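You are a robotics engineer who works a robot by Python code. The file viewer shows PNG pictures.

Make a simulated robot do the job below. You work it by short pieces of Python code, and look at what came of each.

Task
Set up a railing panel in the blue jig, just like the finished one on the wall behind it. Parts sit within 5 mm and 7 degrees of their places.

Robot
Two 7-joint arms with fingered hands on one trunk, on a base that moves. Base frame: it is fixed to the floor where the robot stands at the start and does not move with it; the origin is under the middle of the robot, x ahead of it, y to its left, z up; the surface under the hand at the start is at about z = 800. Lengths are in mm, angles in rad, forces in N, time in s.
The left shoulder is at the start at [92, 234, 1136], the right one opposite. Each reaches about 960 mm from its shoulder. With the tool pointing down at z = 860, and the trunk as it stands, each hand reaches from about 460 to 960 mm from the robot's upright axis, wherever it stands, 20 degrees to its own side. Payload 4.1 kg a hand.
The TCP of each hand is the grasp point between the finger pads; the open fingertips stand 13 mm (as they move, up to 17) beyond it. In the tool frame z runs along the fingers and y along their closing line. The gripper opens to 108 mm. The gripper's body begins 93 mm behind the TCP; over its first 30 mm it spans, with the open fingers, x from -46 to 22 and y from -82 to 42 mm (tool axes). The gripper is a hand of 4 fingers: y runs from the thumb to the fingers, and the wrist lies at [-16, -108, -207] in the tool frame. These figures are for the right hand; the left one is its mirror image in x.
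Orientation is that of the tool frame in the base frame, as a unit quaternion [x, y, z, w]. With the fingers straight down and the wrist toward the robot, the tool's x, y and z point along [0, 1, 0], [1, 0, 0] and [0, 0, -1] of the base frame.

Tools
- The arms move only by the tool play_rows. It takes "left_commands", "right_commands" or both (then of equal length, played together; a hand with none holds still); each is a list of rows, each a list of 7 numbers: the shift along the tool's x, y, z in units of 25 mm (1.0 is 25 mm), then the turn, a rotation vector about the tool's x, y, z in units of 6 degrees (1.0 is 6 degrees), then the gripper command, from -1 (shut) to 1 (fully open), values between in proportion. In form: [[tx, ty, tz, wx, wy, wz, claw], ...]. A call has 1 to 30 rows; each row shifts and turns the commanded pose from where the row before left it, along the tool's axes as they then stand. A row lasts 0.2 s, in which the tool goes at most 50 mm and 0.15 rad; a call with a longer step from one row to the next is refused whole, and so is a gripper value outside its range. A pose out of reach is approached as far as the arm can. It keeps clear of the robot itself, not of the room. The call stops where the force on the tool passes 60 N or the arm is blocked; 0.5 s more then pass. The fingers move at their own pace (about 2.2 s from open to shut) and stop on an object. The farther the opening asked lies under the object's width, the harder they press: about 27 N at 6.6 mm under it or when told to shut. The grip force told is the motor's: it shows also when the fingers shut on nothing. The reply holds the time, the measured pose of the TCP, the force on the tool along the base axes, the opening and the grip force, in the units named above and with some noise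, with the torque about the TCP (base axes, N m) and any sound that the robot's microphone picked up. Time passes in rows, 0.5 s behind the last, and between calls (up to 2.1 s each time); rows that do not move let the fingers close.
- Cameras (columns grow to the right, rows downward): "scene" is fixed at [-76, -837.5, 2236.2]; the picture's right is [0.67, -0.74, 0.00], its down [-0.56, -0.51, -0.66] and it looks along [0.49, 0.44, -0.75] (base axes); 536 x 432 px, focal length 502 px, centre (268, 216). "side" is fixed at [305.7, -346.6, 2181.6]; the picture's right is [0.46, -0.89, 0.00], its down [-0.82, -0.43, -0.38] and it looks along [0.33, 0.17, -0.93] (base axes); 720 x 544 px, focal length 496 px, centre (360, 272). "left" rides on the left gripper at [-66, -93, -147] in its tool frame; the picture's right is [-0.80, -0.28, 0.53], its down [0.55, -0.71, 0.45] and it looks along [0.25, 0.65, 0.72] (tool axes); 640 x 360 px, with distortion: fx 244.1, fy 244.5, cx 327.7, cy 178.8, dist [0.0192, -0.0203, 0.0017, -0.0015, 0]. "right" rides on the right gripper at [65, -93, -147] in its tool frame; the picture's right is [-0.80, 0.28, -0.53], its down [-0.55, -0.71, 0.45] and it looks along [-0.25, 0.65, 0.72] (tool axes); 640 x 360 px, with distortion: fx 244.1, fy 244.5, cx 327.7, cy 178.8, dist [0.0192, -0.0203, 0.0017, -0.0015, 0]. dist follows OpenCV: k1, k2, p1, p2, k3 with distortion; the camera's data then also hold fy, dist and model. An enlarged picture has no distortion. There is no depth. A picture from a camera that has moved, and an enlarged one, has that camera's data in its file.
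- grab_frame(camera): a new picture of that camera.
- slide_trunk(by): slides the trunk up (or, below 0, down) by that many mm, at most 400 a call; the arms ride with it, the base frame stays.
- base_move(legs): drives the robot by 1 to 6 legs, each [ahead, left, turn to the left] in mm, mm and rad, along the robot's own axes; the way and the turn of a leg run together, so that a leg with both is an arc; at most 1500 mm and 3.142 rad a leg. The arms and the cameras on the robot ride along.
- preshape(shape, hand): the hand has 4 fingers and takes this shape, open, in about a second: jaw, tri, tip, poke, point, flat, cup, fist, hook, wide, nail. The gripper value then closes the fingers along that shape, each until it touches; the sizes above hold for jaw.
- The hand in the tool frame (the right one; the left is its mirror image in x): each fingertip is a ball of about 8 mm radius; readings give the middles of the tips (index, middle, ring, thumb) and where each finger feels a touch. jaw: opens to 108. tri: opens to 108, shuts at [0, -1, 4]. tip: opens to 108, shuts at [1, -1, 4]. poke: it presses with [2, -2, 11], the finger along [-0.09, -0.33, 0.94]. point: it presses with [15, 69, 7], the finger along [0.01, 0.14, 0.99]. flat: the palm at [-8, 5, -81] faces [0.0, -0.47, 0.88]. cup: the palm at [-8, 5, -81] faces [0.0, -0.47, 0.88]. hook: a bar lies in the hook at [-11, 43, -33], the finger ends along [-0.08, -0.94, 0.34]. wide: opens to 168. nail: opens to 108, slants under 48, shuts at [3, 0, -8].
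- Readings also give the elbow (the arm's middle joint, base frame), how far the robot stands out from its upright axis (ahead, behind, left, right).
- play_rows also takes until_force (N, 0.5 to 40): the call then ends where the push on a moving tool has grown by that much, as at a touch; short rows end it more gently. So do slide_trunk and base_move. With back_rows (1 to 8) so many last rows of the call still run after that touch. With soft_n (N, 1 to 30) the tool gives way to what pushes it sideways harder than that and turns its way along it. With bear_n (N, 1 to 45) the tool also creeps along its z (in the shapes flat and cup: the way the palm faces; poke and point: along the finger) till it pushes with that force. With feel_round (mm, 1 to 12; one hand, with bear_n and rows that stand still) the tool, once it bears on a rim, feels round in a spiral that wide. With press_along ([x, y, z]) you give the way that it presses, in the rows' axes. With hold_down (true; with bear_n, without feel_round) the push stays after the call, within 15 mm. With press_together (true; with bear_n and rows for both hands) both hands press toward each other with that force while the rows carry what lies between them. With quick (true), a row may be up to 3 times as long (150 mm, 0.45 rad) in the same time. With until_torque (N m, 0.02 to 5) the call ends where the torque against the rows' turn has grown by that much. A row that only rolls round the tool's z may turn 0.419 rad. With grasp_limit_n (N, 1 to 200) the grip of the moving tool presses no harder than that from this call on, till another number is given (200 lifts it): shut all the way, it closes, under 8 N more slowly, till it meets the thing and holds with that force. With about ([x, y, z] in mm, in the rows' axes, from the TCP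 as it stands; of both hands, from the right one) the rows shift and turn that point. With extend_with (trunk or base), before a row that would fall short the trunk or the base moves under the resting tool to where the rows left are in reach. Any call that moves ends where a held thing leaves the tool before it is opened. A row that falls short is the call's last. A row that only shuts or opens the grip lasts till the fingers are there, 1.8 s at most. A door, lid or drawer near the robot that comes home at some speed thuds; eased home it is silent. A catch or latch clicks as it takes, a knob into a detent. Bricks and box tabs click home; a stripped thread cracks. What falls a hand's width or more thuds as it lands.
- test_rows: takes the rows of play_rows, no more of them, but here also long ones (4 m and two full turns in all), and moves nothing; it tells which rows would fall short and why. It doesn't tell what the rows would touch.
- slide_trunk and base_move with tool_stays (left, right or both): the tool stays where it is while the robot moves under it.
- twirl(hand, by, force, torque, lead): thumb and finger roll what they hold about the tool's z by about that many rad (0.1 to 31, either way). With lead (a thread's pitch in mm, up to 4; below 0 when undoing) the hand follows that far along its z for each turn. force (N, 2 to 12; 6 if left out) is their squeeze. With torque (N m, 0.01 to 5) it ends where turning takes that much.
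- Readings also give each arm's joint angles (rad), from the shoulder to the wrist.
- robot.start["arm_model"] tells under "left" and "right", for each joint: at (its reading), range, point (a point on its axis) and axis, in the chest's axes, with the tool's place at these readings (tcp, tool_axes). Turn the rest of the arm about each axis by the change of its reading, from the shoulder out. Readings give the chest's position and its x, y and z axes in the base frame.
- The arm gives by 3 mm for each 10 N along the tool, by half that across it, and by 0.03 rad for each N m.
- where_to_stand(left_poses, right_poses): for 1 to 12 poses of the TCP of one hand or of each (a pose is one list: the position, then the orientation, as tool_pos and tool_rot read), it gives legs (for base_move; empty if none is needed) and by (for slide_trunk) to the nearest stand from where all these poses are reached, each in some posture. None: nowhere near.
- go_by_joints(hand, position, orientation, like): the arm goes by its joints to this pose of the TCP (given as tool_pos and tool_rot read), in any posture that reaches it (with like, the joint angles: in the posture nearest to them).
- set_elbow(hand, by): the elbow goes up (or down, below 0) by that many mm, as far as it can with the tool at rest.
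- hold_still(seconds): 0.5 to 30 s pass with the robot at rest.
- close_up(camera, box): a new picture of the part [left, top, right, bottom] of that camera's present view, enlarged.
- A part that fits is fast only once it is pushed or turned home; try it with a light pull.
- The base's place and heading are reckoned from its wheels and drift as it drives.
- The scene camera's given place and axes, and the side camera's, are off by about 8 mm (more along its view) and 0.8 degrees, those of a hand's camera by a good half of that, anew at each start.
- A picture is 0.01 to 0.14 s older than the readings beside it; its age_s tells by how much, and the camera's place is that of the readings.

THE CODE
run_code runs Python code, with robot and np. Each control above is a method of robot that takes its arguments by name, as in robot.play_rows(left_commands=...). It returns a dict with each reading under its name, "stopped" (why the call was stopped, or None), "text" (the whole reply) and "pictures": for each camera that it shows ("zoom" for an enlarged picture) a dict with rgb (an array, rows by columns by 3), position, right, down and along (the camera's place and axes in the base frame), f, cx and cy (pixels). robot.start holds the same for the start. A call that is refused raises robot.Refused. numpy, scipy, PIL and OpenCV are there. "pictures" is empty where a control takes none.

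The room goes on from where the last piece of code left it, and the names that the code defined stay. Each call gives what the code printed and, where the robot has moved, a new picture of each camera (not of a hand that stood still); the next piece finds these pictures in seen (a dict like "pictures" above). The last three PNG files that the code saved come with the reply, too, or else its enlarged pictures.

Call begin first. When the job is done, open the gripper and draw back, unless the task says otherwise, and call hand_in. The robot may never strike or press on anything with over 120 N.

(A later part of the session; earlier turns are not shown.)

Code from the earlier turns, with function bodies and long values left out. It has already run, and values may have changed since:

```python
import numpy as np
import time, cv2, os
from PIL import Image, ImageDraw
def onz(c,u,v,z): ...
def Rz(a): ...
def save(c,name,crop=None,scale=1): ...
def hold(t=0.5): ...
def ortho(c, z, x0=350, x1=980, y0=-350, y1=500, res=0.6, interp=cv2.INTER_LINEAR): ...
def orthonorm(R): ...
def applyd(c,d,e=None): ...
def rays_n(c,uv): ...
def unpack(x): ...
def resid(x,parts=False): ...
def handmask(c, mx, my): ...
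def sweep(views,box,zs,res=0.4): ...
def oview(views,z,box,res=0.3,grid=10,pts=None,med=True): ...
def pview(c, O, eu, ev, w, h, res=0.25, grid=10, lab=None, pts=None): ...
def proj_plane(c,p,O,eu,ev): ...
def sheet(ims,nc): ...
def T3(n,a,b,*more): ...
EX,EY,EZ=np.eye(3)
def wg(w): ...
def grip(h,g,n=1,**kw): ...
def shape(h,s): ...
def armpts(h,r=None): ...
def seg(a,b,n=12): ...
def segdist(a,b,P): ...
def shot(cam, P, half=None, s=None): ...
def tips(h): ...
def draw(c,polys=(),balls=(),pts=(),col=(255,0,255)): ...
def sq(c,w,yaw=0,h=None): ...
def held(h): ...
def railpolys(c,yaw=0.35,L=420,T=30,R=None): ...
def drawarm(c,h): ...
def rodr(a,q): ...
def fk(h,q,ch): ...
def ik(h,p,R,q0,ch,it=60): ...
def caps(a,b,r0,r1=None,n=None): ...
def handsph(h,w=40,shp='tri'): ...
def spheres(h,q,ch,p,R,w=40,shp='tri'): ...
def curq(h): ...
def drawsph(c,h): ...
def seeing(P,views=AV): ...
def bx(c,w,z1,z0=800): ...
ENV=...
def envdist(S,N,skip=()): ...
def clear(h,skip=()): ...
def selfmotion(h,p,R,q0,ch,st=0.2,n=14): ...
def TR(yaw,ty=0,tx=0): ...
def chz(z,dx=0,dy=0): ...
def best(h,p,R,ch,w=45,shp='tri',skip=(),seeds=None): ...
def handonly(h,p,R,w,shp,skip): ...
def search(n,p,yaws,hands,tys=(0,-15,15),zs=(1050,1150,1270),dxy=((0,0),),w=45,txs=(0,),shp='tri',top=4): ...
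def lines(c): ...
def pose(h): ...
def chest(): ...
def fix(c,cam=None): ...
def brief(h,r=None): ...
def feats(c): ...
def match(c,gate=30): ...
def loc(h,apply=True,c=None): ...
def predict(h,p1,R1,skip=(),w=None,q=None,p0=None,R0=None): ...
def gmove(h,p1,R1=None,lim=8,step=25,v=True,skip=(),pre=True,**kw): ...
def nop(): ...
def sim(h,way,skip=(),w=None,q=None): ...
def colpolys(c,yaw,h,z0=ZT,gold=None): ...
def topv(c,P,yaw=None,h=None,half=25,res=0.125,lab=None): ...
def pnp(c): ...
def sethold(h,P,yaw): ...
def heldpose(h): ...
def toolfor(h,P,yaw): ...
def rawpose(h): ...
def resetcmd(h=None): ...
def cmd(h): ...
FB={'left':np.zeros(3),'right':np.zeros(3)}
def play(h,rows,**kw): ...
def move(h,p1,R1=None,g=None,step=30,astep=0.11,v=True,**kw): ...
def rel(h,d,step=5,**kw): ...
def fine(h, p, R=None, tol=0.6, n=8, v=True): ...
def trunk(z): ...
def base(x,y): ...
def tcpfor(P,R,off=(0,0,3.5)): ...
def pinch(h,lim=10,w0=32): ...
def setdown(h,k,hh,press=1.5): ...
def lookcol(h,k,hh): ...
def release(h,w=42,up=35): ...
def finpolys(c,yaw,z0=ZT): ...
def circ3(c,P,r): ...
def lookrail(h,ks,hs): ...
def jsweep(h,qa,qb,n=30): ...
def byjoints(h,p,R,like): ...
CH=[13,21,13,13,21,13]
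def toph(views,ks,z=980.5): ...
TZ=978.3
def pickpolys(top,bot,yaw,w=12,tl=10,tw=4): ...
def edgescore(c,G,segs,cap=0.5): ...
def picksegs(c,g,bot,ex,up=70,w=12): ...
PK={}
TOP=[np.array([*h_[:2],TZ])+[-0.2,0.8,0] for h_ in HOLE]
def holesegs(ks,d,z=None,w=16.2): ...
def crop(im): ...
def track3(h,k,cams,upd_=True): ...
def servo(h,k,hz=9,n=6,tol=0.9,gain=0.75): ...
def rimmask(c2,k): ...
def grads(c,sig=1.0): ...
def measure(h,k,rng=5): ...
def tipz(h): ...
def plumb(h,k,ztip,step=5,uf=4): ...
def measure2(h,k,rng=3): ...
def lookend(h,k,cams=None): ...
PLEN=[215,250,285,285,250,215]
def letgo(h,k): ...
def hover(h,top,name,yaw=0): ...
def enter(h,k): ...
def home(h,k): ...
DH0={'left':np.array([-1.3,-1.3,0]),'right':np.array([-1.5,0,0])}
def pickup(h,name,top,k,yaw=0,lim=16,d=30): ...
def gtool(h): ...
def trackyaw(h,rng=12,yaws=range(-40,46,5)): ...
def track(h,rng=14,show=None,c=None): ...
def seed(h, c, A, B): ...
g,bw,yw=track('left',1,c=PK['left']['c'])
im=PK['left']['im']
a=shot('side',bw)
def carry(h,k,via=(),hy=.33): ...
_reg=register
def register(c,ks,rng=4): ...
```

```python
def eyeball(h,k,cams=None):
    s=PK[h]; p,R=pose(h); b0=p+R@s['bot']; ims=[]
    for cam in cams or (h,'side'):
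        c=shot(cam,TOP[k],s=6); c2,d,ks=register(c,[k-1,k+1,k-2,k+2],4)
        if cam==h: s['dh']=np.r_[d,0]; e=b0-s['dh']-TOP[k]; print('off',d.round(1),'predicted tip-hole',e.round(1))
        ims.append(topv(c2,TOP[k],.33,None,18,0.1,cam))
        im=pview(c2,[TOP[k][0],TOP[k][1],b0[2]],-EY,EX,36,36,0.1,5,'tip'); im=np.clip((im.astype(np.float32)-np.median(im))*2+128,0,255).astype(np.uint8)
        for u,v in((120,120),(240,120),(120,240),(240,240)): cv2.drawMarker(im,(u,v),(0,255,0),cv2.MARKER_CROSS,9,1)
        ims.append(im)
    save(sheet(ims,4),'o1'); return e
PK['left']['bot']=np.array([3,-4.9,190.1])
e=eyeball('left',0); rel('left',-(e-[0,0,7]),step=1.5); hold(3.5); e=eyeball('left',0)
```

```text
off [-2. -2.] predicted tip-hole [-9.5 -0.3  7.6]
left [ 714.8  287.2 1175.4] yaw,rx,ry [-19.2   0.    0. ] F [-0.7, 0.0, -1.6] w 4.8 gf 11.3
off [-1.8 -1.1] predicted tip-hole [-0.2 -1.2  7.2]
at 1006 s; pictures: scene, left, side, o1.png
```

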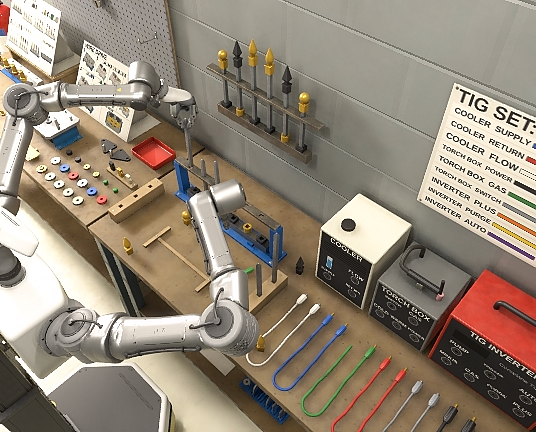

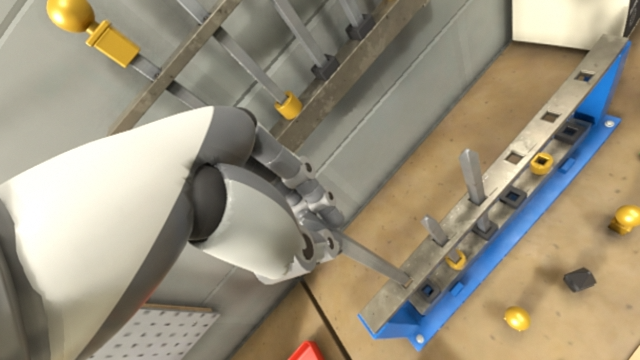

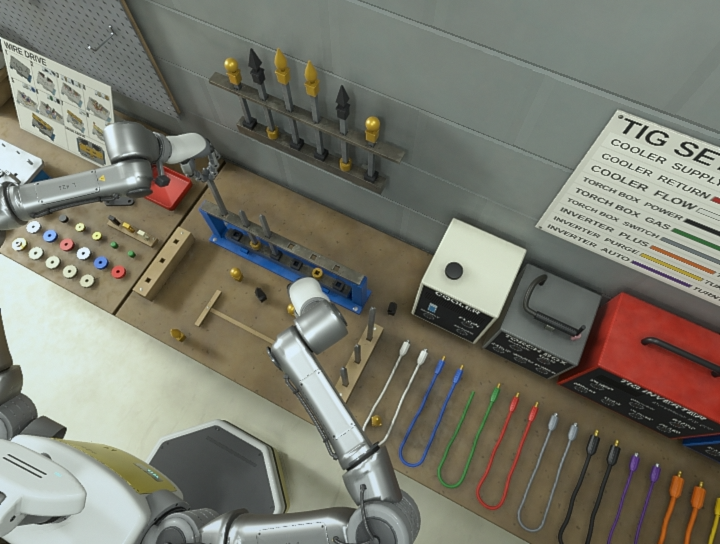

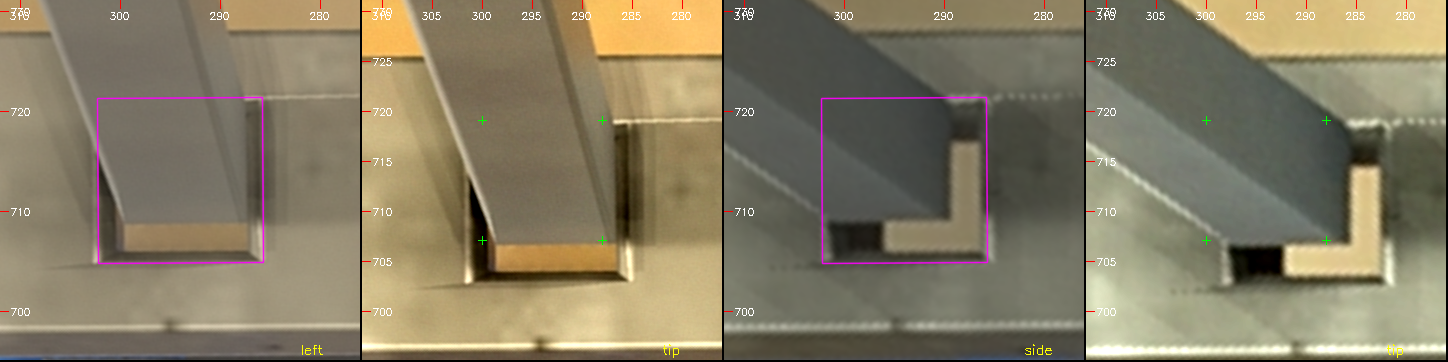

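```python
rel('left',[0.2,1.3,0],step=1,v=False); hold(2)
PK['left']['dh']=np.array([-1.5,-0.6,0]); print(enter('left',0))
```

```text
left [ 714.2  289.9 1148.8] yaw,rx,ry [-19.2   0.    0. ] F [-0.6, -0.1, -2.0] w 4.8 gf 12.0
tip z 958.6999999999998
left [ 711.7  293.2 1129.4] yaw,rx,ry [-19.2   0.    0. ] F [0.2, -0.1, -2.3] w 4.8 gf 11.9
left [ 710.8  293.1 1056. ] yaw,rx,ry [-19.2   0.    0. ] F [-0.6, 0.3, -2.0] w 4.8 gf 12.0
tip z 866.1847111155278 hole [713.292 293.197 857.   ]
True
at 1020 s; pictures: scene, left, side, o1.png
```

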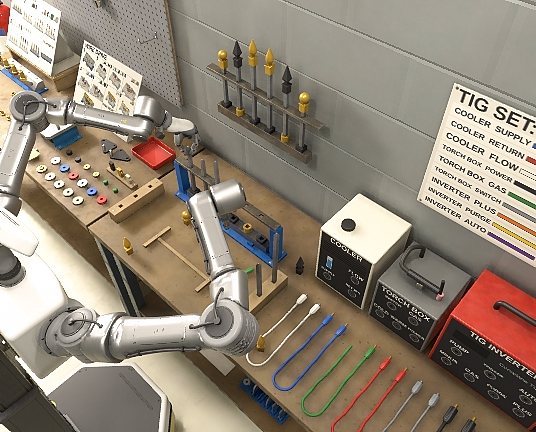

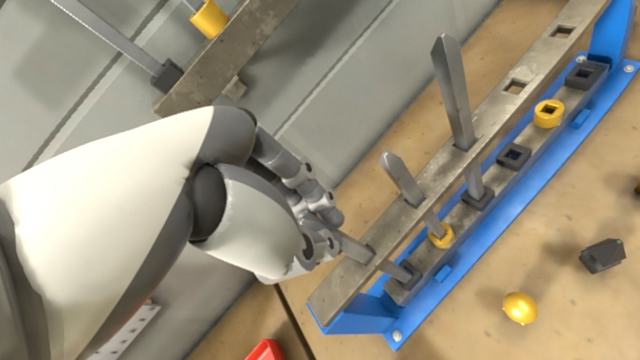

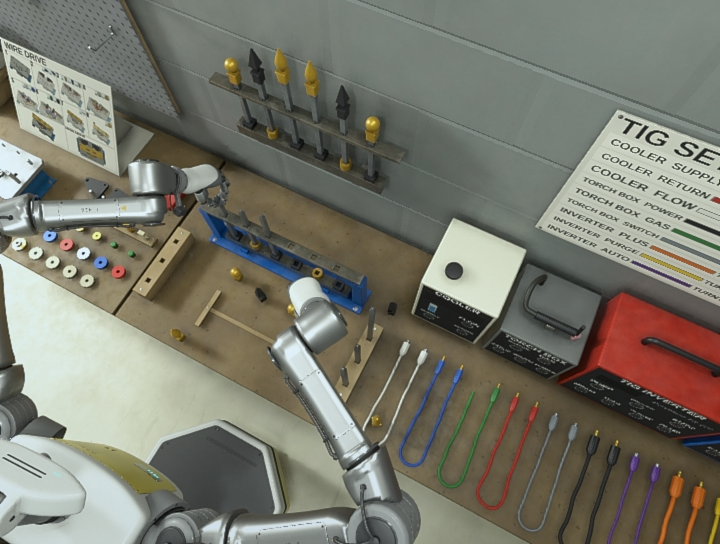

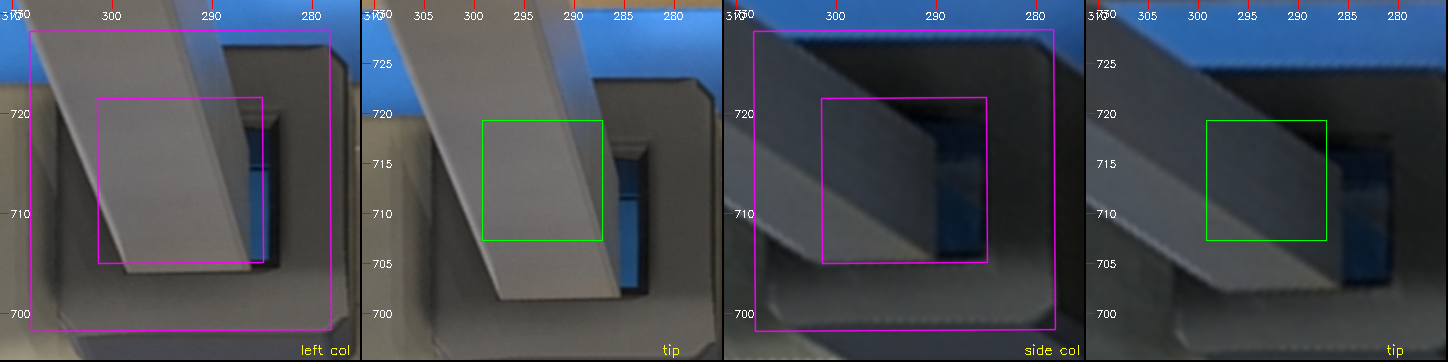

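```python
rel('left',[-3.3,0,0],step=1); hold(1); lookend('left',0)
```

```text
left [ 708.5  291.4 1055.4] yaw,rx,ry [-19.2  -0.1  -0.1] F [0.7, 0.4, -1.7] w 4.8 gf 12.0
tip z 865.4877080069461 hole [713.292 293.197 857.   ]
at 1022 s; pictures: scene, left, side, o1.png
```

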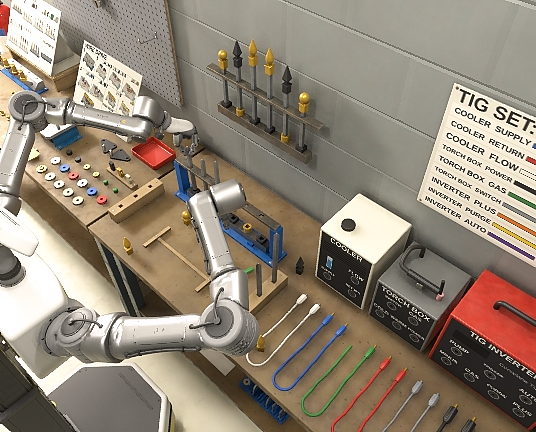

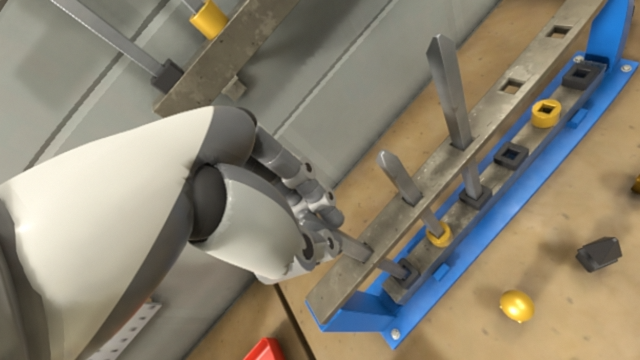

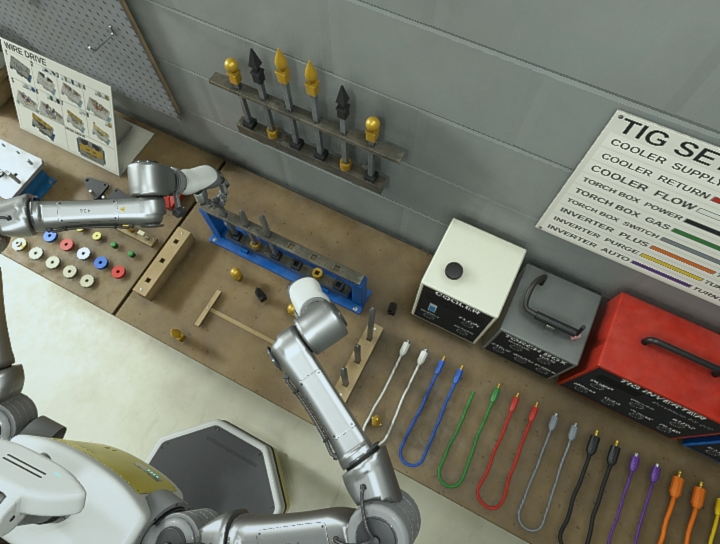

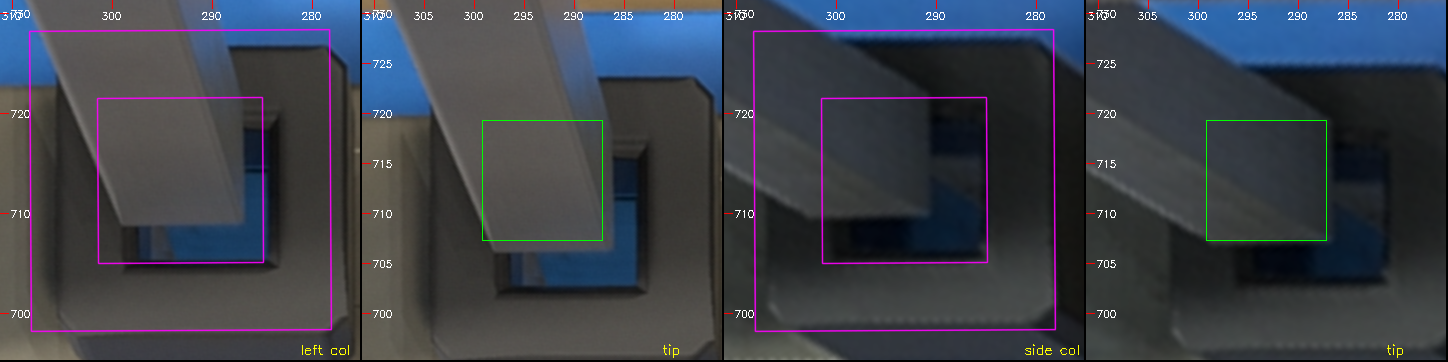

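```python
ok=home('left',0); print(ok)
if ok:
    letgo('left',0); gmove('left',[660,400,1140],TR(0),v=False); gmove('left',[520,520,1230],TR(0))
    gmove('right',[560,-150,1200],TR(0),v=False); grip('right',wg(28)); hold(1); _=loc('right')
    z,a=hover('right',[627.4,-204.8,1091],'pRf')
```

```text
left [ 707.7  292.8 1021. ] yaw,rx,ry [-19.2   0.1  -0.1] F [0.7, 0.1, -2.3] w 5.0 gf 12.0
tip z 831.0860703649402
left [ 707.4  292.4 1001.9] yaw,rx,ry [-19.2   0.    0. ] F [1.6, -2.0, -0.9] w 5.2 gf 11.9 STOP stopped in row 15 (left hand): the force on the tool changed by as much as was asked; the commanded pose now l
tip z 811.984711115528
[1.44, -1.75, 0.04] [[-3.6, 3.1, 4.1], [8.2, 6.5, 2.8], None, [0.8, -3.9, 2.3]]
True
left [ 519.6  520.1 1228.4] yaw,rx,ry [ 0.2 -0.1  0.2] F [0.1, 0.3, 0.5] w 27.7 gf 0.1
   clear (204.2, 'hand', 'sign') q [ 2.19  1.7  -1.68  1.99  1.7  -1.3   0.74]
loc n 124 shift at [795.  46.] [2.62 1.5 ] turn 0.09 res 0.32
right [ 623.9 -203.9 1125.9] yaw,rx,ry [ 0.1 -0.2  0.3] F [-0.4, -0.5, -0.3] w 27.8 gf 0.1
   clear (104.4, 'hand', 'pRm') q [ 1.79  1.41 -1.5   1.95  1.43 -1.17  1.  ]
at 1050 s; pictures: scene, right, left, side, o1.png
```

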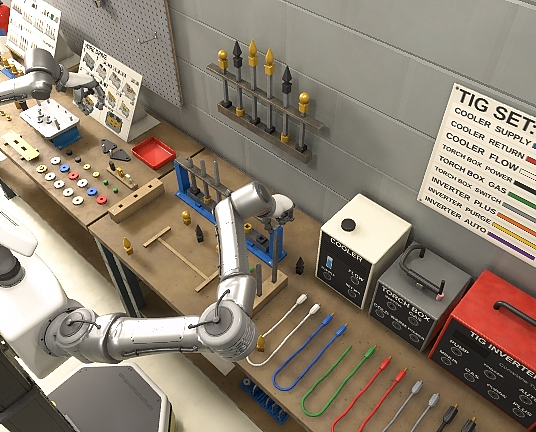

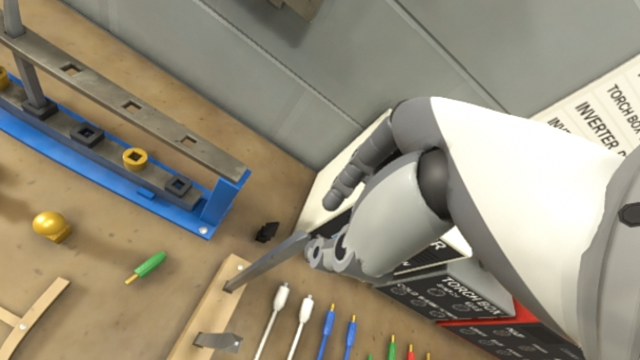

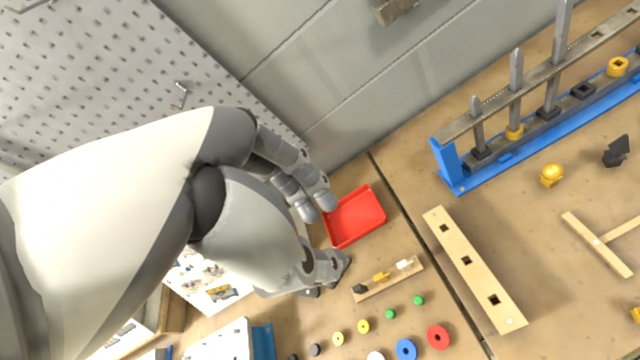

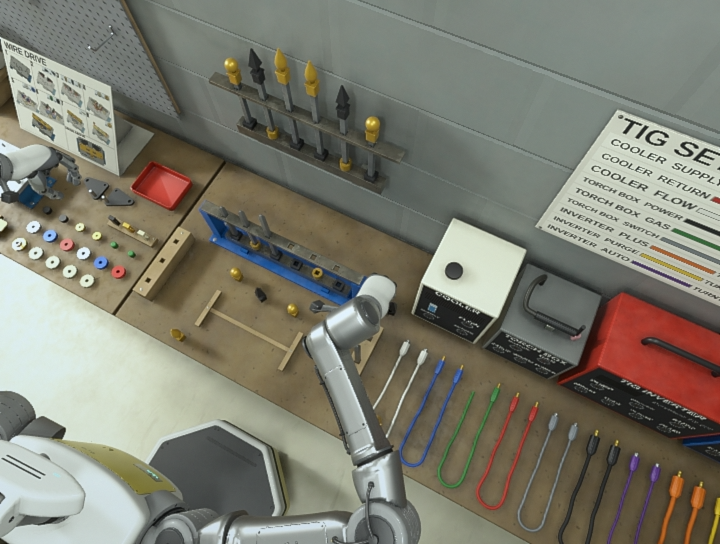

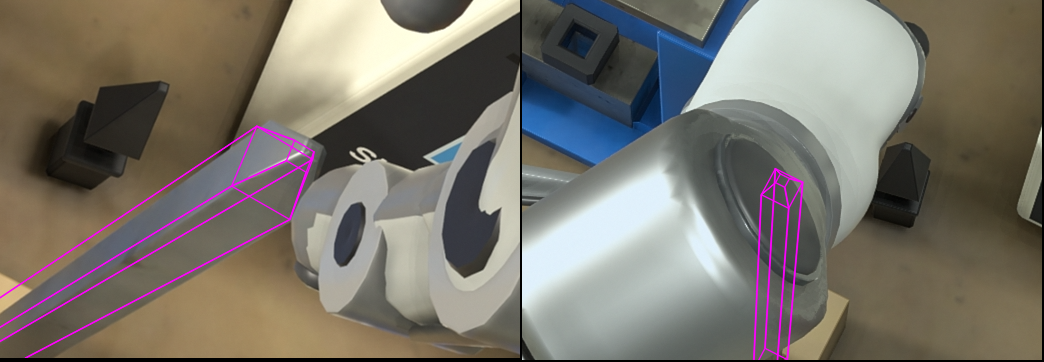

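```python
def topfit(h,top,cams=('scene',)):
    top=np.array(top,float); ims=[]; c=shot(h,top-[0,0,10],s=6)
    im=pview(c,top,-EY,EX,30,30,0.08,5,'tip plane'); im2=pview(c,top-[0,0,10],-EY,EX,30,30,0.08,5,'shoulder')
    for i,w in((im,4),(im2,12)): cv2.rectangle(i,(int(187.5-w/.16),)*2,(int(187.5+w/.16),)*2,(255,0,255),1)
    ims=[im,im2]
    for cam in cams:
        b=shot(cam,top); i=pview(b,top,-EY,EX,30,30,0.08,5,cam); cv2.rectangle(i,(162,162),(212,212),(255,0,255),1); ims.append(i)
    save(sheet(ims,len(ims)),'o1')
topfit('right',[627.4,-204.8,1091],('scene','left'))
```

```text
at 1050 s; pictures: o1.png
```

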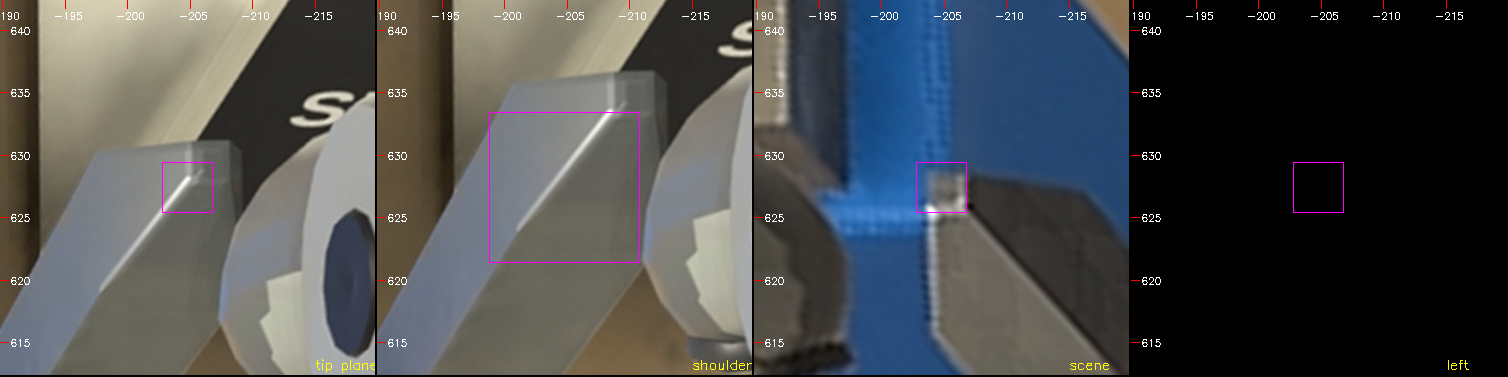

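```python
top=np.array([628.5,-205.5,1091]); move('right',top+[0,0,40],TR(35),step=10); hold(.5); topfit('right',top,())
```

```text
right [ 628.9 -204.4 1131.8] yaw,rx,ry [34.9 -0.4  0.2] F [0.4, 0.2, 0.1] w 27.8 gf 0.0
at 1053 s; pictures: scene, right, side, o1.png
```

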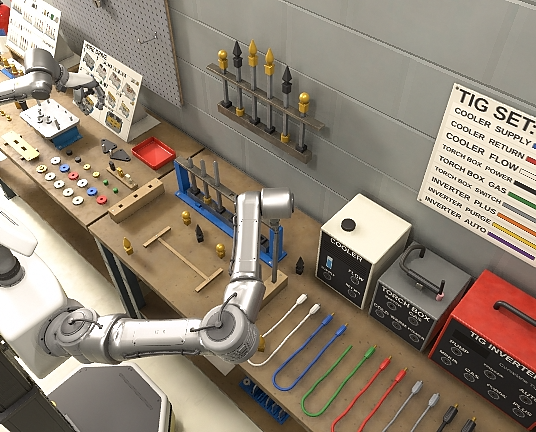

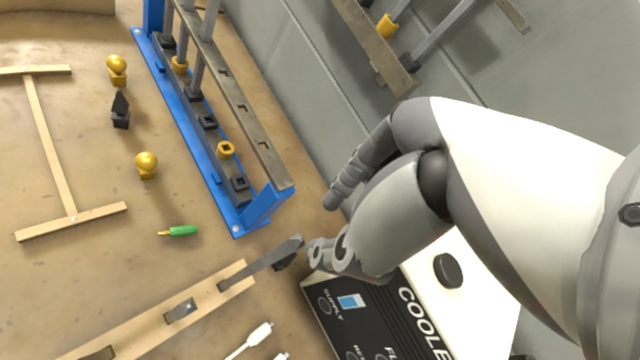

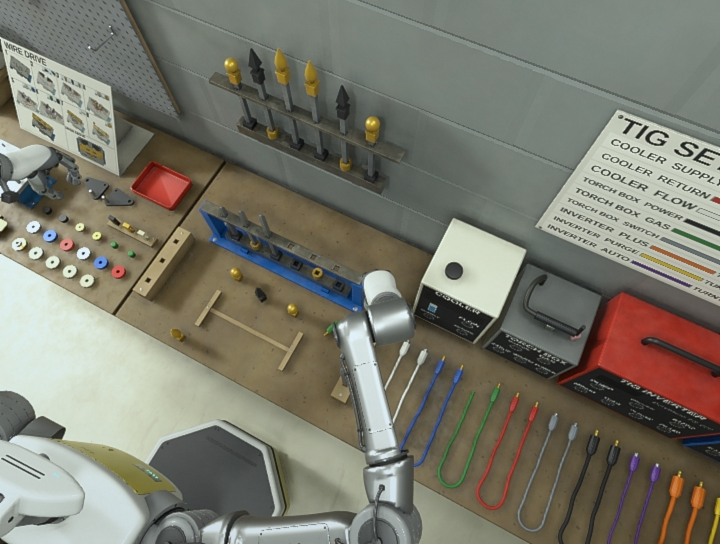

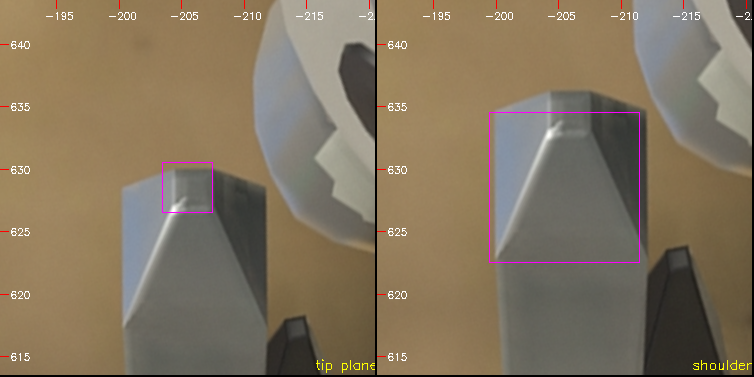

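```python
def pickup(h,name,top,k,yaw=0,lim=9,d=30):
    R=TR(yaw); G=np.array([top[0],top[1],top[2]-d])+R@[1.6 if h=='left' else -1.6,0,0]
    grip(h,wg(28))
    gmove(h,G+[0,0,d+25],R,step=10,v=False,skip=(name,)); fine(h,G+[0,0,d+25],R,tol=1,n=3,v=False)
    r=move(h,G,R,step=5,until_force=3,v=False); assert not r['stopped']; fine(h,G,R,tol=.6,n=8,v=False); print(clear(h,(name,)))
    grip(h,wg(16),grasp_limit_n=6); grip(h,-1,2,grasp_limit_n=6); r=hold(1); print(r.get(h+'_touch'),r[h+'_width'])
    grip(h,-1,2,grasp_limit_n=lim)
    def chk():
        r=hold(2); t=r.get(h+'_touch'); print(t,r[h+'_fingertips'][0::3],r[h+'_mean force'],r[h+'_width'])
        assert t and t[0] is not None and t[3] is not None and t[0][1]-t[3][1]>9 and abs(t[0][2]-t[3][2])<5,'bad pinch'
        return r
    chk(); del ENV[name]
    p,Rm=pose(h); gt=gtool(h); L=PLEN[k]-(top[2]-(p+Rm@gt)[2]); PK[h]=dict(L=L,bot=gt+[0,-3,L],yaw=0.,dh=np.zeros(3)); print('L',L)
    r=rel(h,[0,0,18],step=3,v=False,until_force=10); assert not r['stopped']; chk(); chk()
    r=rel(h,[0,0,50],step=4,v=False,until_force=10); assert not r['stopped']
    r=chk(); FB[h]=np.array(r[h+'_mean force'])
pickup('right','pRf',[628.7,-206.0,1091],3)
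p,R=pose('right'); z=shot('right',p+[0,0,-10],s=5); z2=shot('right',p+R@PK['right']['bot']+[0,0,25],s=6); save(sheet([z['rgb'],z2['rgb']],2),'o1')
```

```text
(53.6, 'hand', 'pRm')
[[1.1, 5.3, 2.7], None, None, [-0.2, -7.2, 2.9]] 15.0
[[2.2, 5.7, 2.4], None, None, [-0.3, -6.3, 3.2]] [[1.6, 11.6, 3.4], [-0.6, -12.3, 2.0]] [-0.92, -0.28, 0.32] 13.9
L 250.49908372603386
[[1.8, 6.3, 3.0], None, None, [1.2, -5.8, 3.4]] [[1.6, 11.6, 3.4], [-0.1, -11.7, 2.5]] [-0.11, 0.07, -3.08] 12.6
[[1.9, 5.8, 3.5], None, None, [1.3, -6.5, 3.4]] [[1.6, 11.6, 3.4], [-0.1, -11.7, 2.5]] [-0.14, -0.03, -3.16] 13.3
[[1.0, 5.9, 3.6], None, None, [0.4, -6.7, 2.9]] [[0.6, 11.7, 4.2], [1.1, -12.2, 3.2]] [-0.05, 0.06, -3.12] 11.7
at 1075 s; pictures: scene, right, side, o1.png
```

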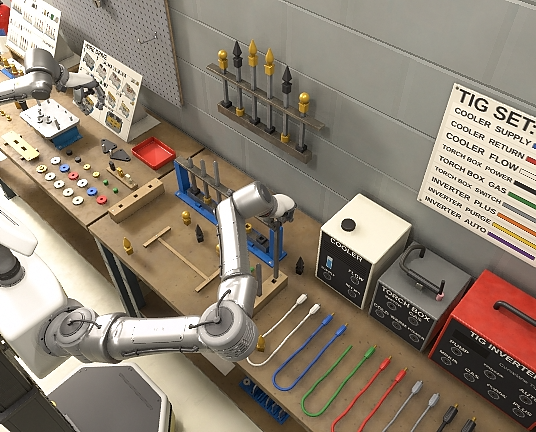

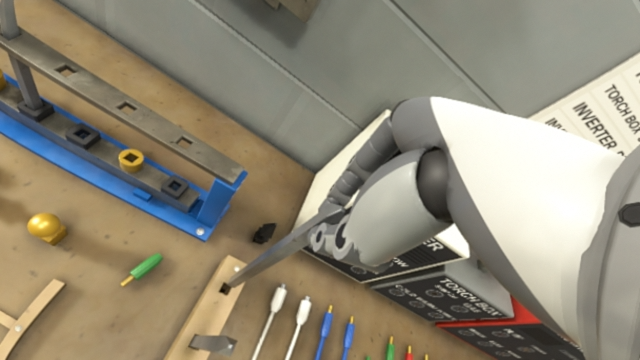

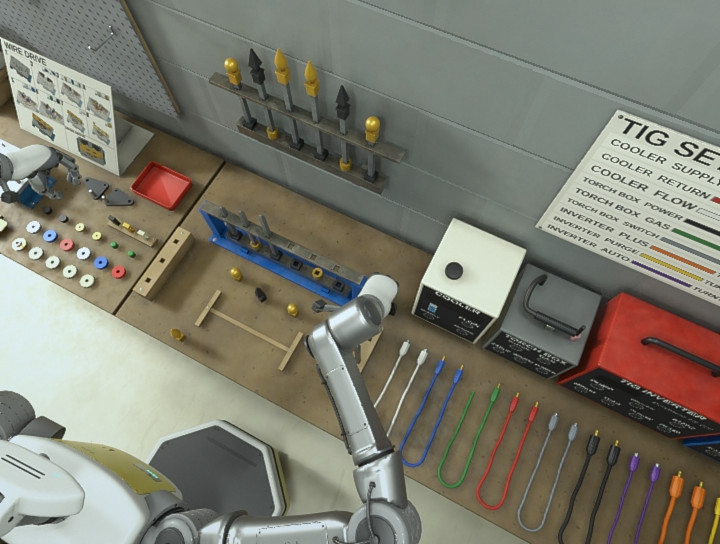

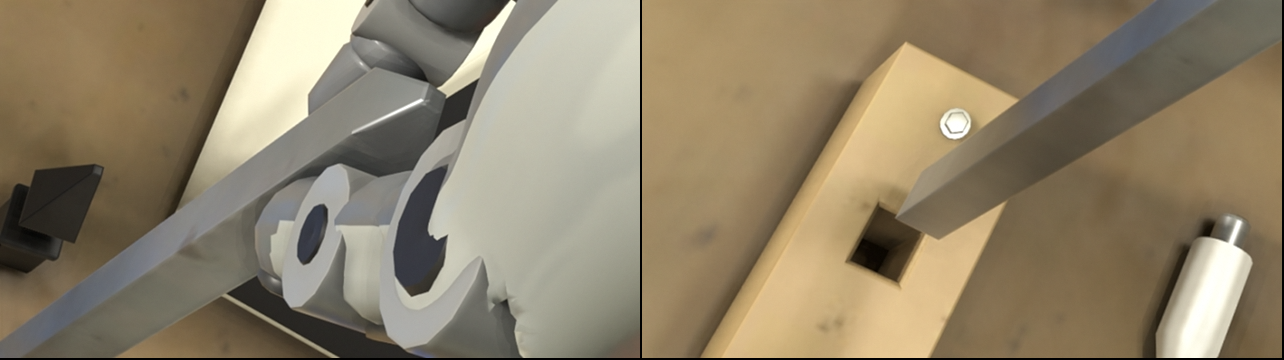

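```python
def carry(h,k,via=(),hy=.33):
    zt_=TZ+PK[h]['L']+3; p,R=cmd(h); gmove(h,[p[0],p[1],zt_+40],R,step=12,v=False)
    for w_ in via: gmove(h,[*w_,zt_+40],TR(hy),step=12,v=False)
    gmove(h,[TOP[k][0]+22,TOP[k][1],zt_+40],TR(hy),step=12,astep=.04,v=False); r=hold(5); print(r[h+'_touch'])
    g,bw,yw=track(h,14); PK[h]['yaw']+=PK[h]['dyaw']; im0=crop(PK[h]['im'])
    z=shot(h,g+[0,0,15],s=6); u=(g-bw)/np.linalg.norm(g-bw)
    save(sheet([im0,crop(draw(z,pickpolys(g+u*(PLEN[k]-PK[h]['L']),bw,yw)))],2),'o2')
    p,R=cmd(h); e=bw-TOP[k]-[0,0,10]-DH0[h]
    move(h,p-e,Rz(np.clip(.33-yw,-8,8))@R,step=3,v=False); hold(4)
    return eyeball(h,k)
DH0['right']=np.array([0.5,0.5,0])
e=carry('right',3)
```

```text
[[1.3, 6.3, 3.6], None, None, [0.7, -6.1, 2.8]]
  tip tool [ -2.1  -1.5 253.7] world [ 735.3   82.7 1018.7] lean [0.2  0.71] yaw 0.8 score 1.92
off [0.7 0.1] predicted tip-hole [ 0.8 -1.6  8.9]
at 1098 s; pictures: scene, right, side, o2.png, o1.png
```

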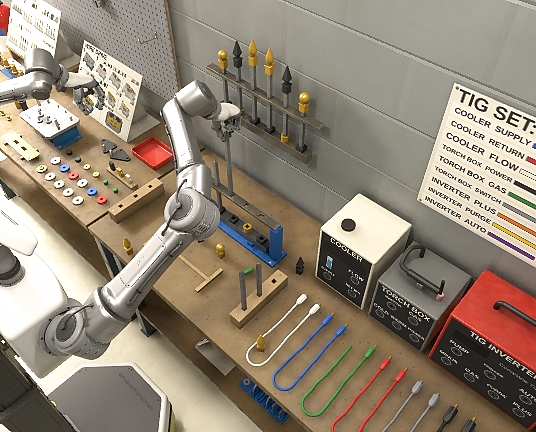

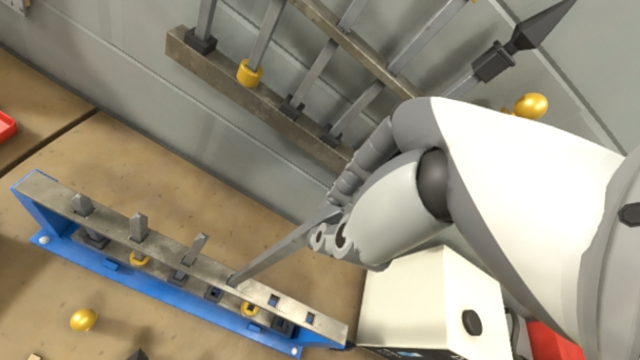

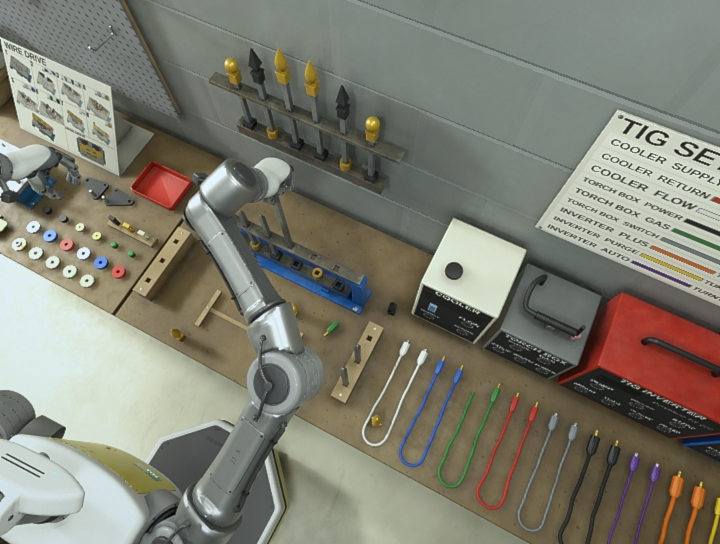

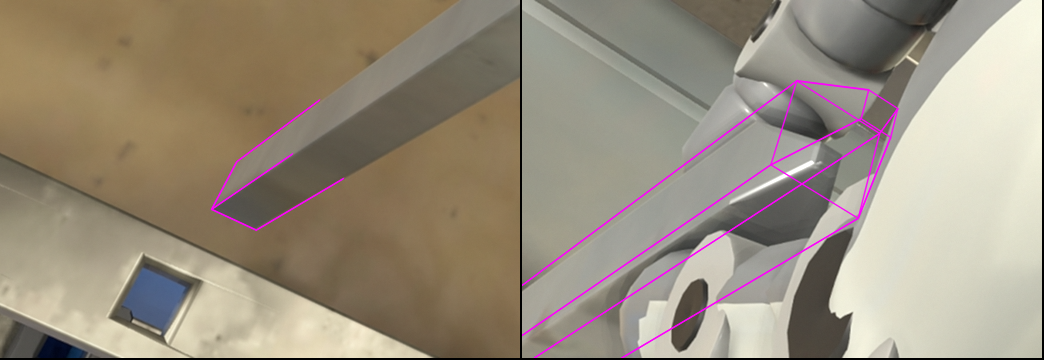

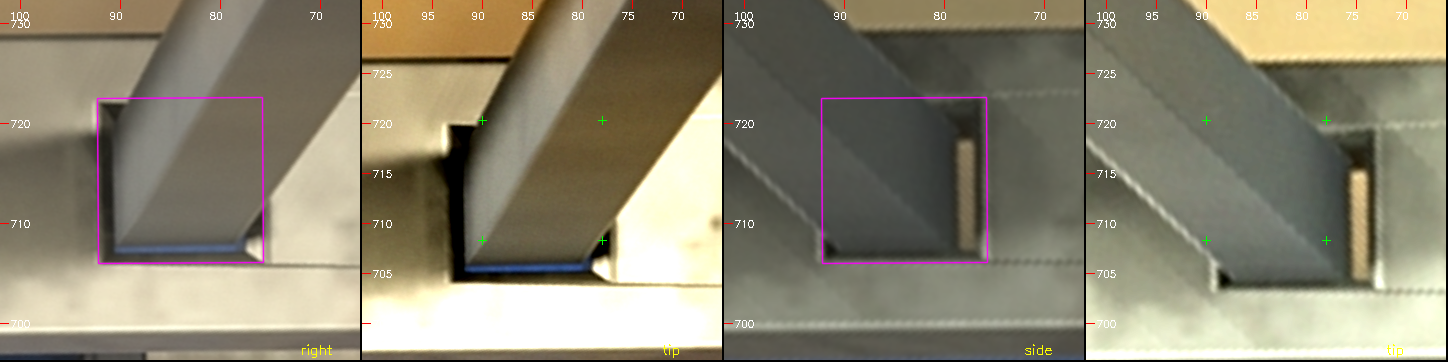

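```python
s=PK['right']; s['L']+=9; s['bot']=s['bot']+[0,0,9]
r=rel('right',[0.5,-0.4,-16],step=1.5,until_force=3,grasp_limit_n=15); print(tipz('right'),r['right_touch'])
def gdepth(h):
    # picture of the picket's top in the fingers with marks every 5 mm above the grip point
    p,R=pose(h); g=p+R@gtool(h); z=shot(h,g+[0,0,15],s=6)
    im=draw(z,[sq(g+[0,0,d],3.5) for d in (20,25,30,35)]); return crop(im)
z=shot('right',TOP[3],s=5); save(sheet([crop(z['rgb']),gdepth('right')],2),'o1')
```

```text
right [ 715.4   84.  1226.8] yaw,rx,ry [ 0.   0.  -0.2] F [0.3, -0.9, -2.4] w 9.4 gf 15.2
964.1218191232585 [[0.5, 5.9, 4.1], None, None, [1.3, -6.5, 2.8]]
at 1101 s; pictures: scene, right, side, o1.png
```

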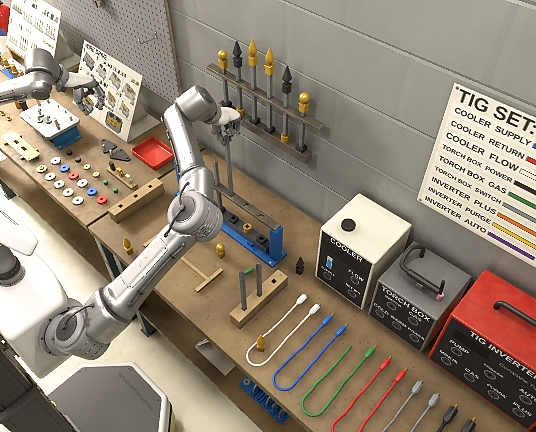

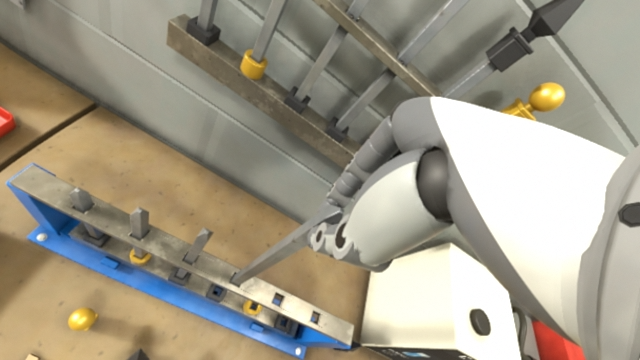

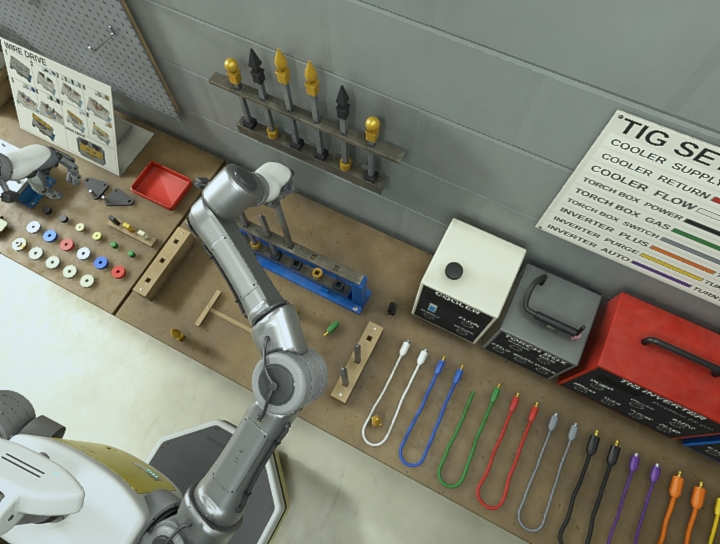

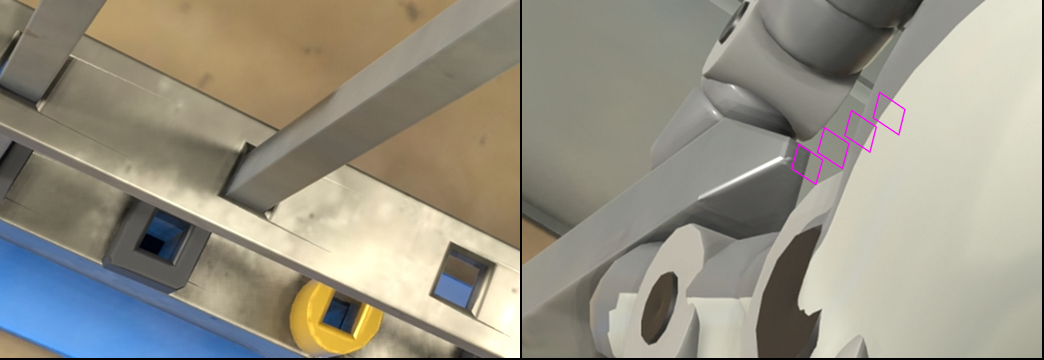

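```python
import inspect
print(PK)
nop()
```

```text
{'left': {'L': np.float64(186.6267833207295), 'bot': array([ -0.357,   1.351, 189.915]), 'yaw': np.float64(-19.96841908061595), 'dh': array([-1.5, -0.6,  0. ]), 'dyaw': np.float64(0.6525412177451948), 'g': array([1.967, 1.667, 3.767]), 'c': {'position': array([ 598.393,  253.218, 1318.297]), 'right': array([-0.527, -0.665, -0.529]), 'down': array([-0.493,  0.747, -0.447]), 'along': array([ 0.692,  0.025, -0.721]), 'f': 1222.6, 'cx': -7.9, 'cy': -278.7, 'age_s': 0.048, 'rgb': array([[[133, 128, 115],
        [134, 127, 114],
        [135, 127, 115],
        ...,
        [ 51,  80, 125],
        [ 52,  81, 123],
        [ 49,  76, 116]],

       [[132, 126, 113],
        [134, 127, 114],
        [135, 128, 115],
        ...,
        [ 51,  78, 120],
        [ 53,  77, 116],
        [ 55,  76, 109]],

       [[133, 127, 113],
        [133, 126, 113],
        [134, 128, 114],
        ...,
        [ 52,  76, 114],
        [ 58,  76, 106],
        [ 61,  73,  95]],

       ...,

       [[191, 159, 112],
        [189, 158, 110],
        [189, 159, 111],
        ...,
        [174, 148, 107],
        [174, 148, 107],
        [174, 147, 107]],

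       [[190, 160, 112],
        [189, 159, 111],
        [190, 161, 112],
        ...,
        [174, 148, 108],
        [174, 148, 108],
        [173, 148, 108]],

       [[189, 159, 111],
        [189, 159, 111],
        [189, 159, 110],
        ...,
        [172, 146, 107],
        [174, 148, 108],
        [172, 147, 107]]], shape=(358, 640, 3), dtype=uint8), 'cam': 'left', 'tool': (array([ 705.229,  287.248, 1176.   ]), array([[ 0.329,  0.944,  0.   ],
       [ 0.944, -0.329,  0.   ],
       [ 0.   ,  0.   , -1.   ]]))}, 'im': array([[[133, 128, 115],
        [134, 127, 114],
        [135, 127, 115],
        ...,
        [ 51,  80, 125],
        [ 52,  81, 123],
        [ 49,  76, 116]],

       [[132, 126, 113],
        [134, 127, 114],
        [135, 128, 115],
        ...,
        [ 51,  78, 120],
        [ 53,  77, 116],
        [ 55,  76, 109]],

       [[133, 127, 113],
        [133, 126, 113],
        [134, 128, 114],
        ...,
        [ 52,  76, 114],
        [ 58,  76, 106],
        [ 61,  73,  95]],

       ...,

       [[191, 159, 112],
        [189, 158, 110],
        [189, 159, 111],
        ...,
        [174, 148, 107],
        [174, 148, 107],
        [174, 147, 107]],

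       [[190, 160, 112],
        [189, 159, 111],
        [190, 161, 112],
        ...,
        [174, 148, 108],
        [174, 148, 108],
        [173, 148, 108]],

       [[189, 159, 111],
        [189, 159, 111],
        [189, 159, 110],
        ...,
        [172, 146, 107],
        [174, 148, 108],
        [172, 147, 107]]], shape=(358, 640, 3), dtype=uint8), 'w': (array([ 705.906,  288.733, 1172.65 ]), array([710.732, 293.581, 986.149]), np.float64(0.09120625203412469))}, 'right': {'L': np.float64(259.49908372603386), 'bot': array([ -2.087,  -1.491, 262.675]), 'yaw': np.float64(-0.7199141500745498), 'dh': array([0.725, 0.064, 0.   ]), 'dyaw': np.float64(-0.7199141500745498), 'c': {'position': array([ 640.066,  146.144, 1415.196]), 'right': array([ 0.273, -0.801,  0.533]), 'down': array([-0.705, -0.544, -0.455]), 'along': array([ 0.655, -0.252, -0.713]), 'f': 1464.2, 'cx': 852.8, 'cy': -405.1, 'age_s': 0.044, 'rgb': array([[[142, 119,  82],
        [142, 119,  82],
        [145, 121,  84],
        ...,
        [121, 120, 106],
        [123, 121, 109],
        [123, 120, 108]],

       [[143, 120,  82],
        [143, 119,  82],
        [142, 119,  81],
        ...,
        [121, 119, 106],
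        [122, 120, 106],
        [123, 121, 107]],

       [[143, 119,  81],
        [143, 120,  82],
        [143, 120,  82],
        ...,
        [121, 119, 106],
        [120, 118, 104],
        [122, 120, 107]],

       ...,

       [[ 83, 106, 143],
        [ 85, 105, 140],
        [ 86, 103, 133],
        ...,
        [126, 107,  79],
        [126, 108,  80],
        [125, 107,  80]],

       [[ 80, 107, 149],
        [ 81, 106, 148],
        [ 83, 106, 146],
        ...,
        [124, 107,  79],
        [126, 107,  80],
        [125, 106,  80]],

       [[ 80, 107, 151],
        [ 79, 105, 148],
        [ 80, 107, 149],
        ...,
        [124, 106,  79],
        [126, 106,  81],
        [125, 105,  79]]], shape=(358, 640, 3), dtype=uint8), 'cam': 'right', 'tool': (array([ 736.031,   84.825, 1272.4  ]), array([[-0.001,  1.   ,  0.003],
       [ 1.   ,  0.001,  0.   ],
       [ 0.   ,  0.003, -1.   ]]))}, 'im': array([[[142, 119,  82],
        [142, 119,  82],
        [145, 121,  84],
        ...,
        [121, 120, 106],
        [123, 121, 109],
        [123, 120, 108]],

       [[143, 120,  82],
        [143, 119,  82],
        [142, 119,  81],
        ...,
        [121, 119, 106],
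        [122, 120, 106],
        [123, 121, 107]],

       [[143, 119,  81],
        [143, 120,  82],
        [143, 120,  82],
        ...,
        [121, 119, 106],
        [120, 118, 104],
        [122, 120, 107]],

       ...,

       [[ 83, 106, 143],
        [ 85, 105, 140],
        [ 86, 103, 133],
        ...,
        [126, 107,  79],
        [126, 108,  80],
        [125, 107,  80]],

       [[ 80, 107, 149],
        [ 81, 106, 148],
        [ 83, 106, 146],
        ...,
        [124, 107,  79],
        [126, 107,  80],
        [125, 106,  80]],

       [[ 80, 107, 151],
        [ 79, 105, 148],
        [ 80, 107, 149],
        ...,
        [124, 106,  79],
        [126, 106,  81],
        [125, 105,  79]]], shape=(358, 640, 3), dtype=uint8), 'w': (array([ 736.139,   85.825, 1269.2  ]), array([ 735.261,   82.738, 1018.722]), np.float64(0.8036255397768833))}}
at 1101 s; pictures: none, as the robot has not moved
```

```python
nop()
```

```text
at 1101 s; pictures: none, as the robot has not moved
```

```python
nop()
```

```text
at 1101 s; pictures: none, as the robot has not moved
```

```python
PK['right']['L']+=6; PK['right']['bot']=PK['right']['bot']+np.array([0,0,6.])
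print(tipz('right'))
plumb('right',3,940,step=3); plumb('right',3,844+CH[3]+9); r=hold(1); print(r['right_touch'],r['right_mean force']); lookend('right',3)
save(gdepth('right'),'o2')
```

```text
958.1218430964325
right [ 714.8   83.4 1208. ] yaw,rx,ry [ 0.   0.  -0.2] F [0.3, -0.4, -3.0] w 9.4 gf 14.8
right [ 713.4   83.2 1135.8] yaw,rx,ry [ 0.1  0.  -0.2] F [-0.2, -1.1, -3.6] w 10.1 gf 15.4
[[1.9, 6.2, 4.1], None, None, [0.7, -6.2, 2.9]] [0.07, -0.01, -3.03]
tip z 866.7600194456037 hole [714.502  83.201 857.   ]
at 1107 s; pictures: scene, right, side, o1.png, o2.png
```

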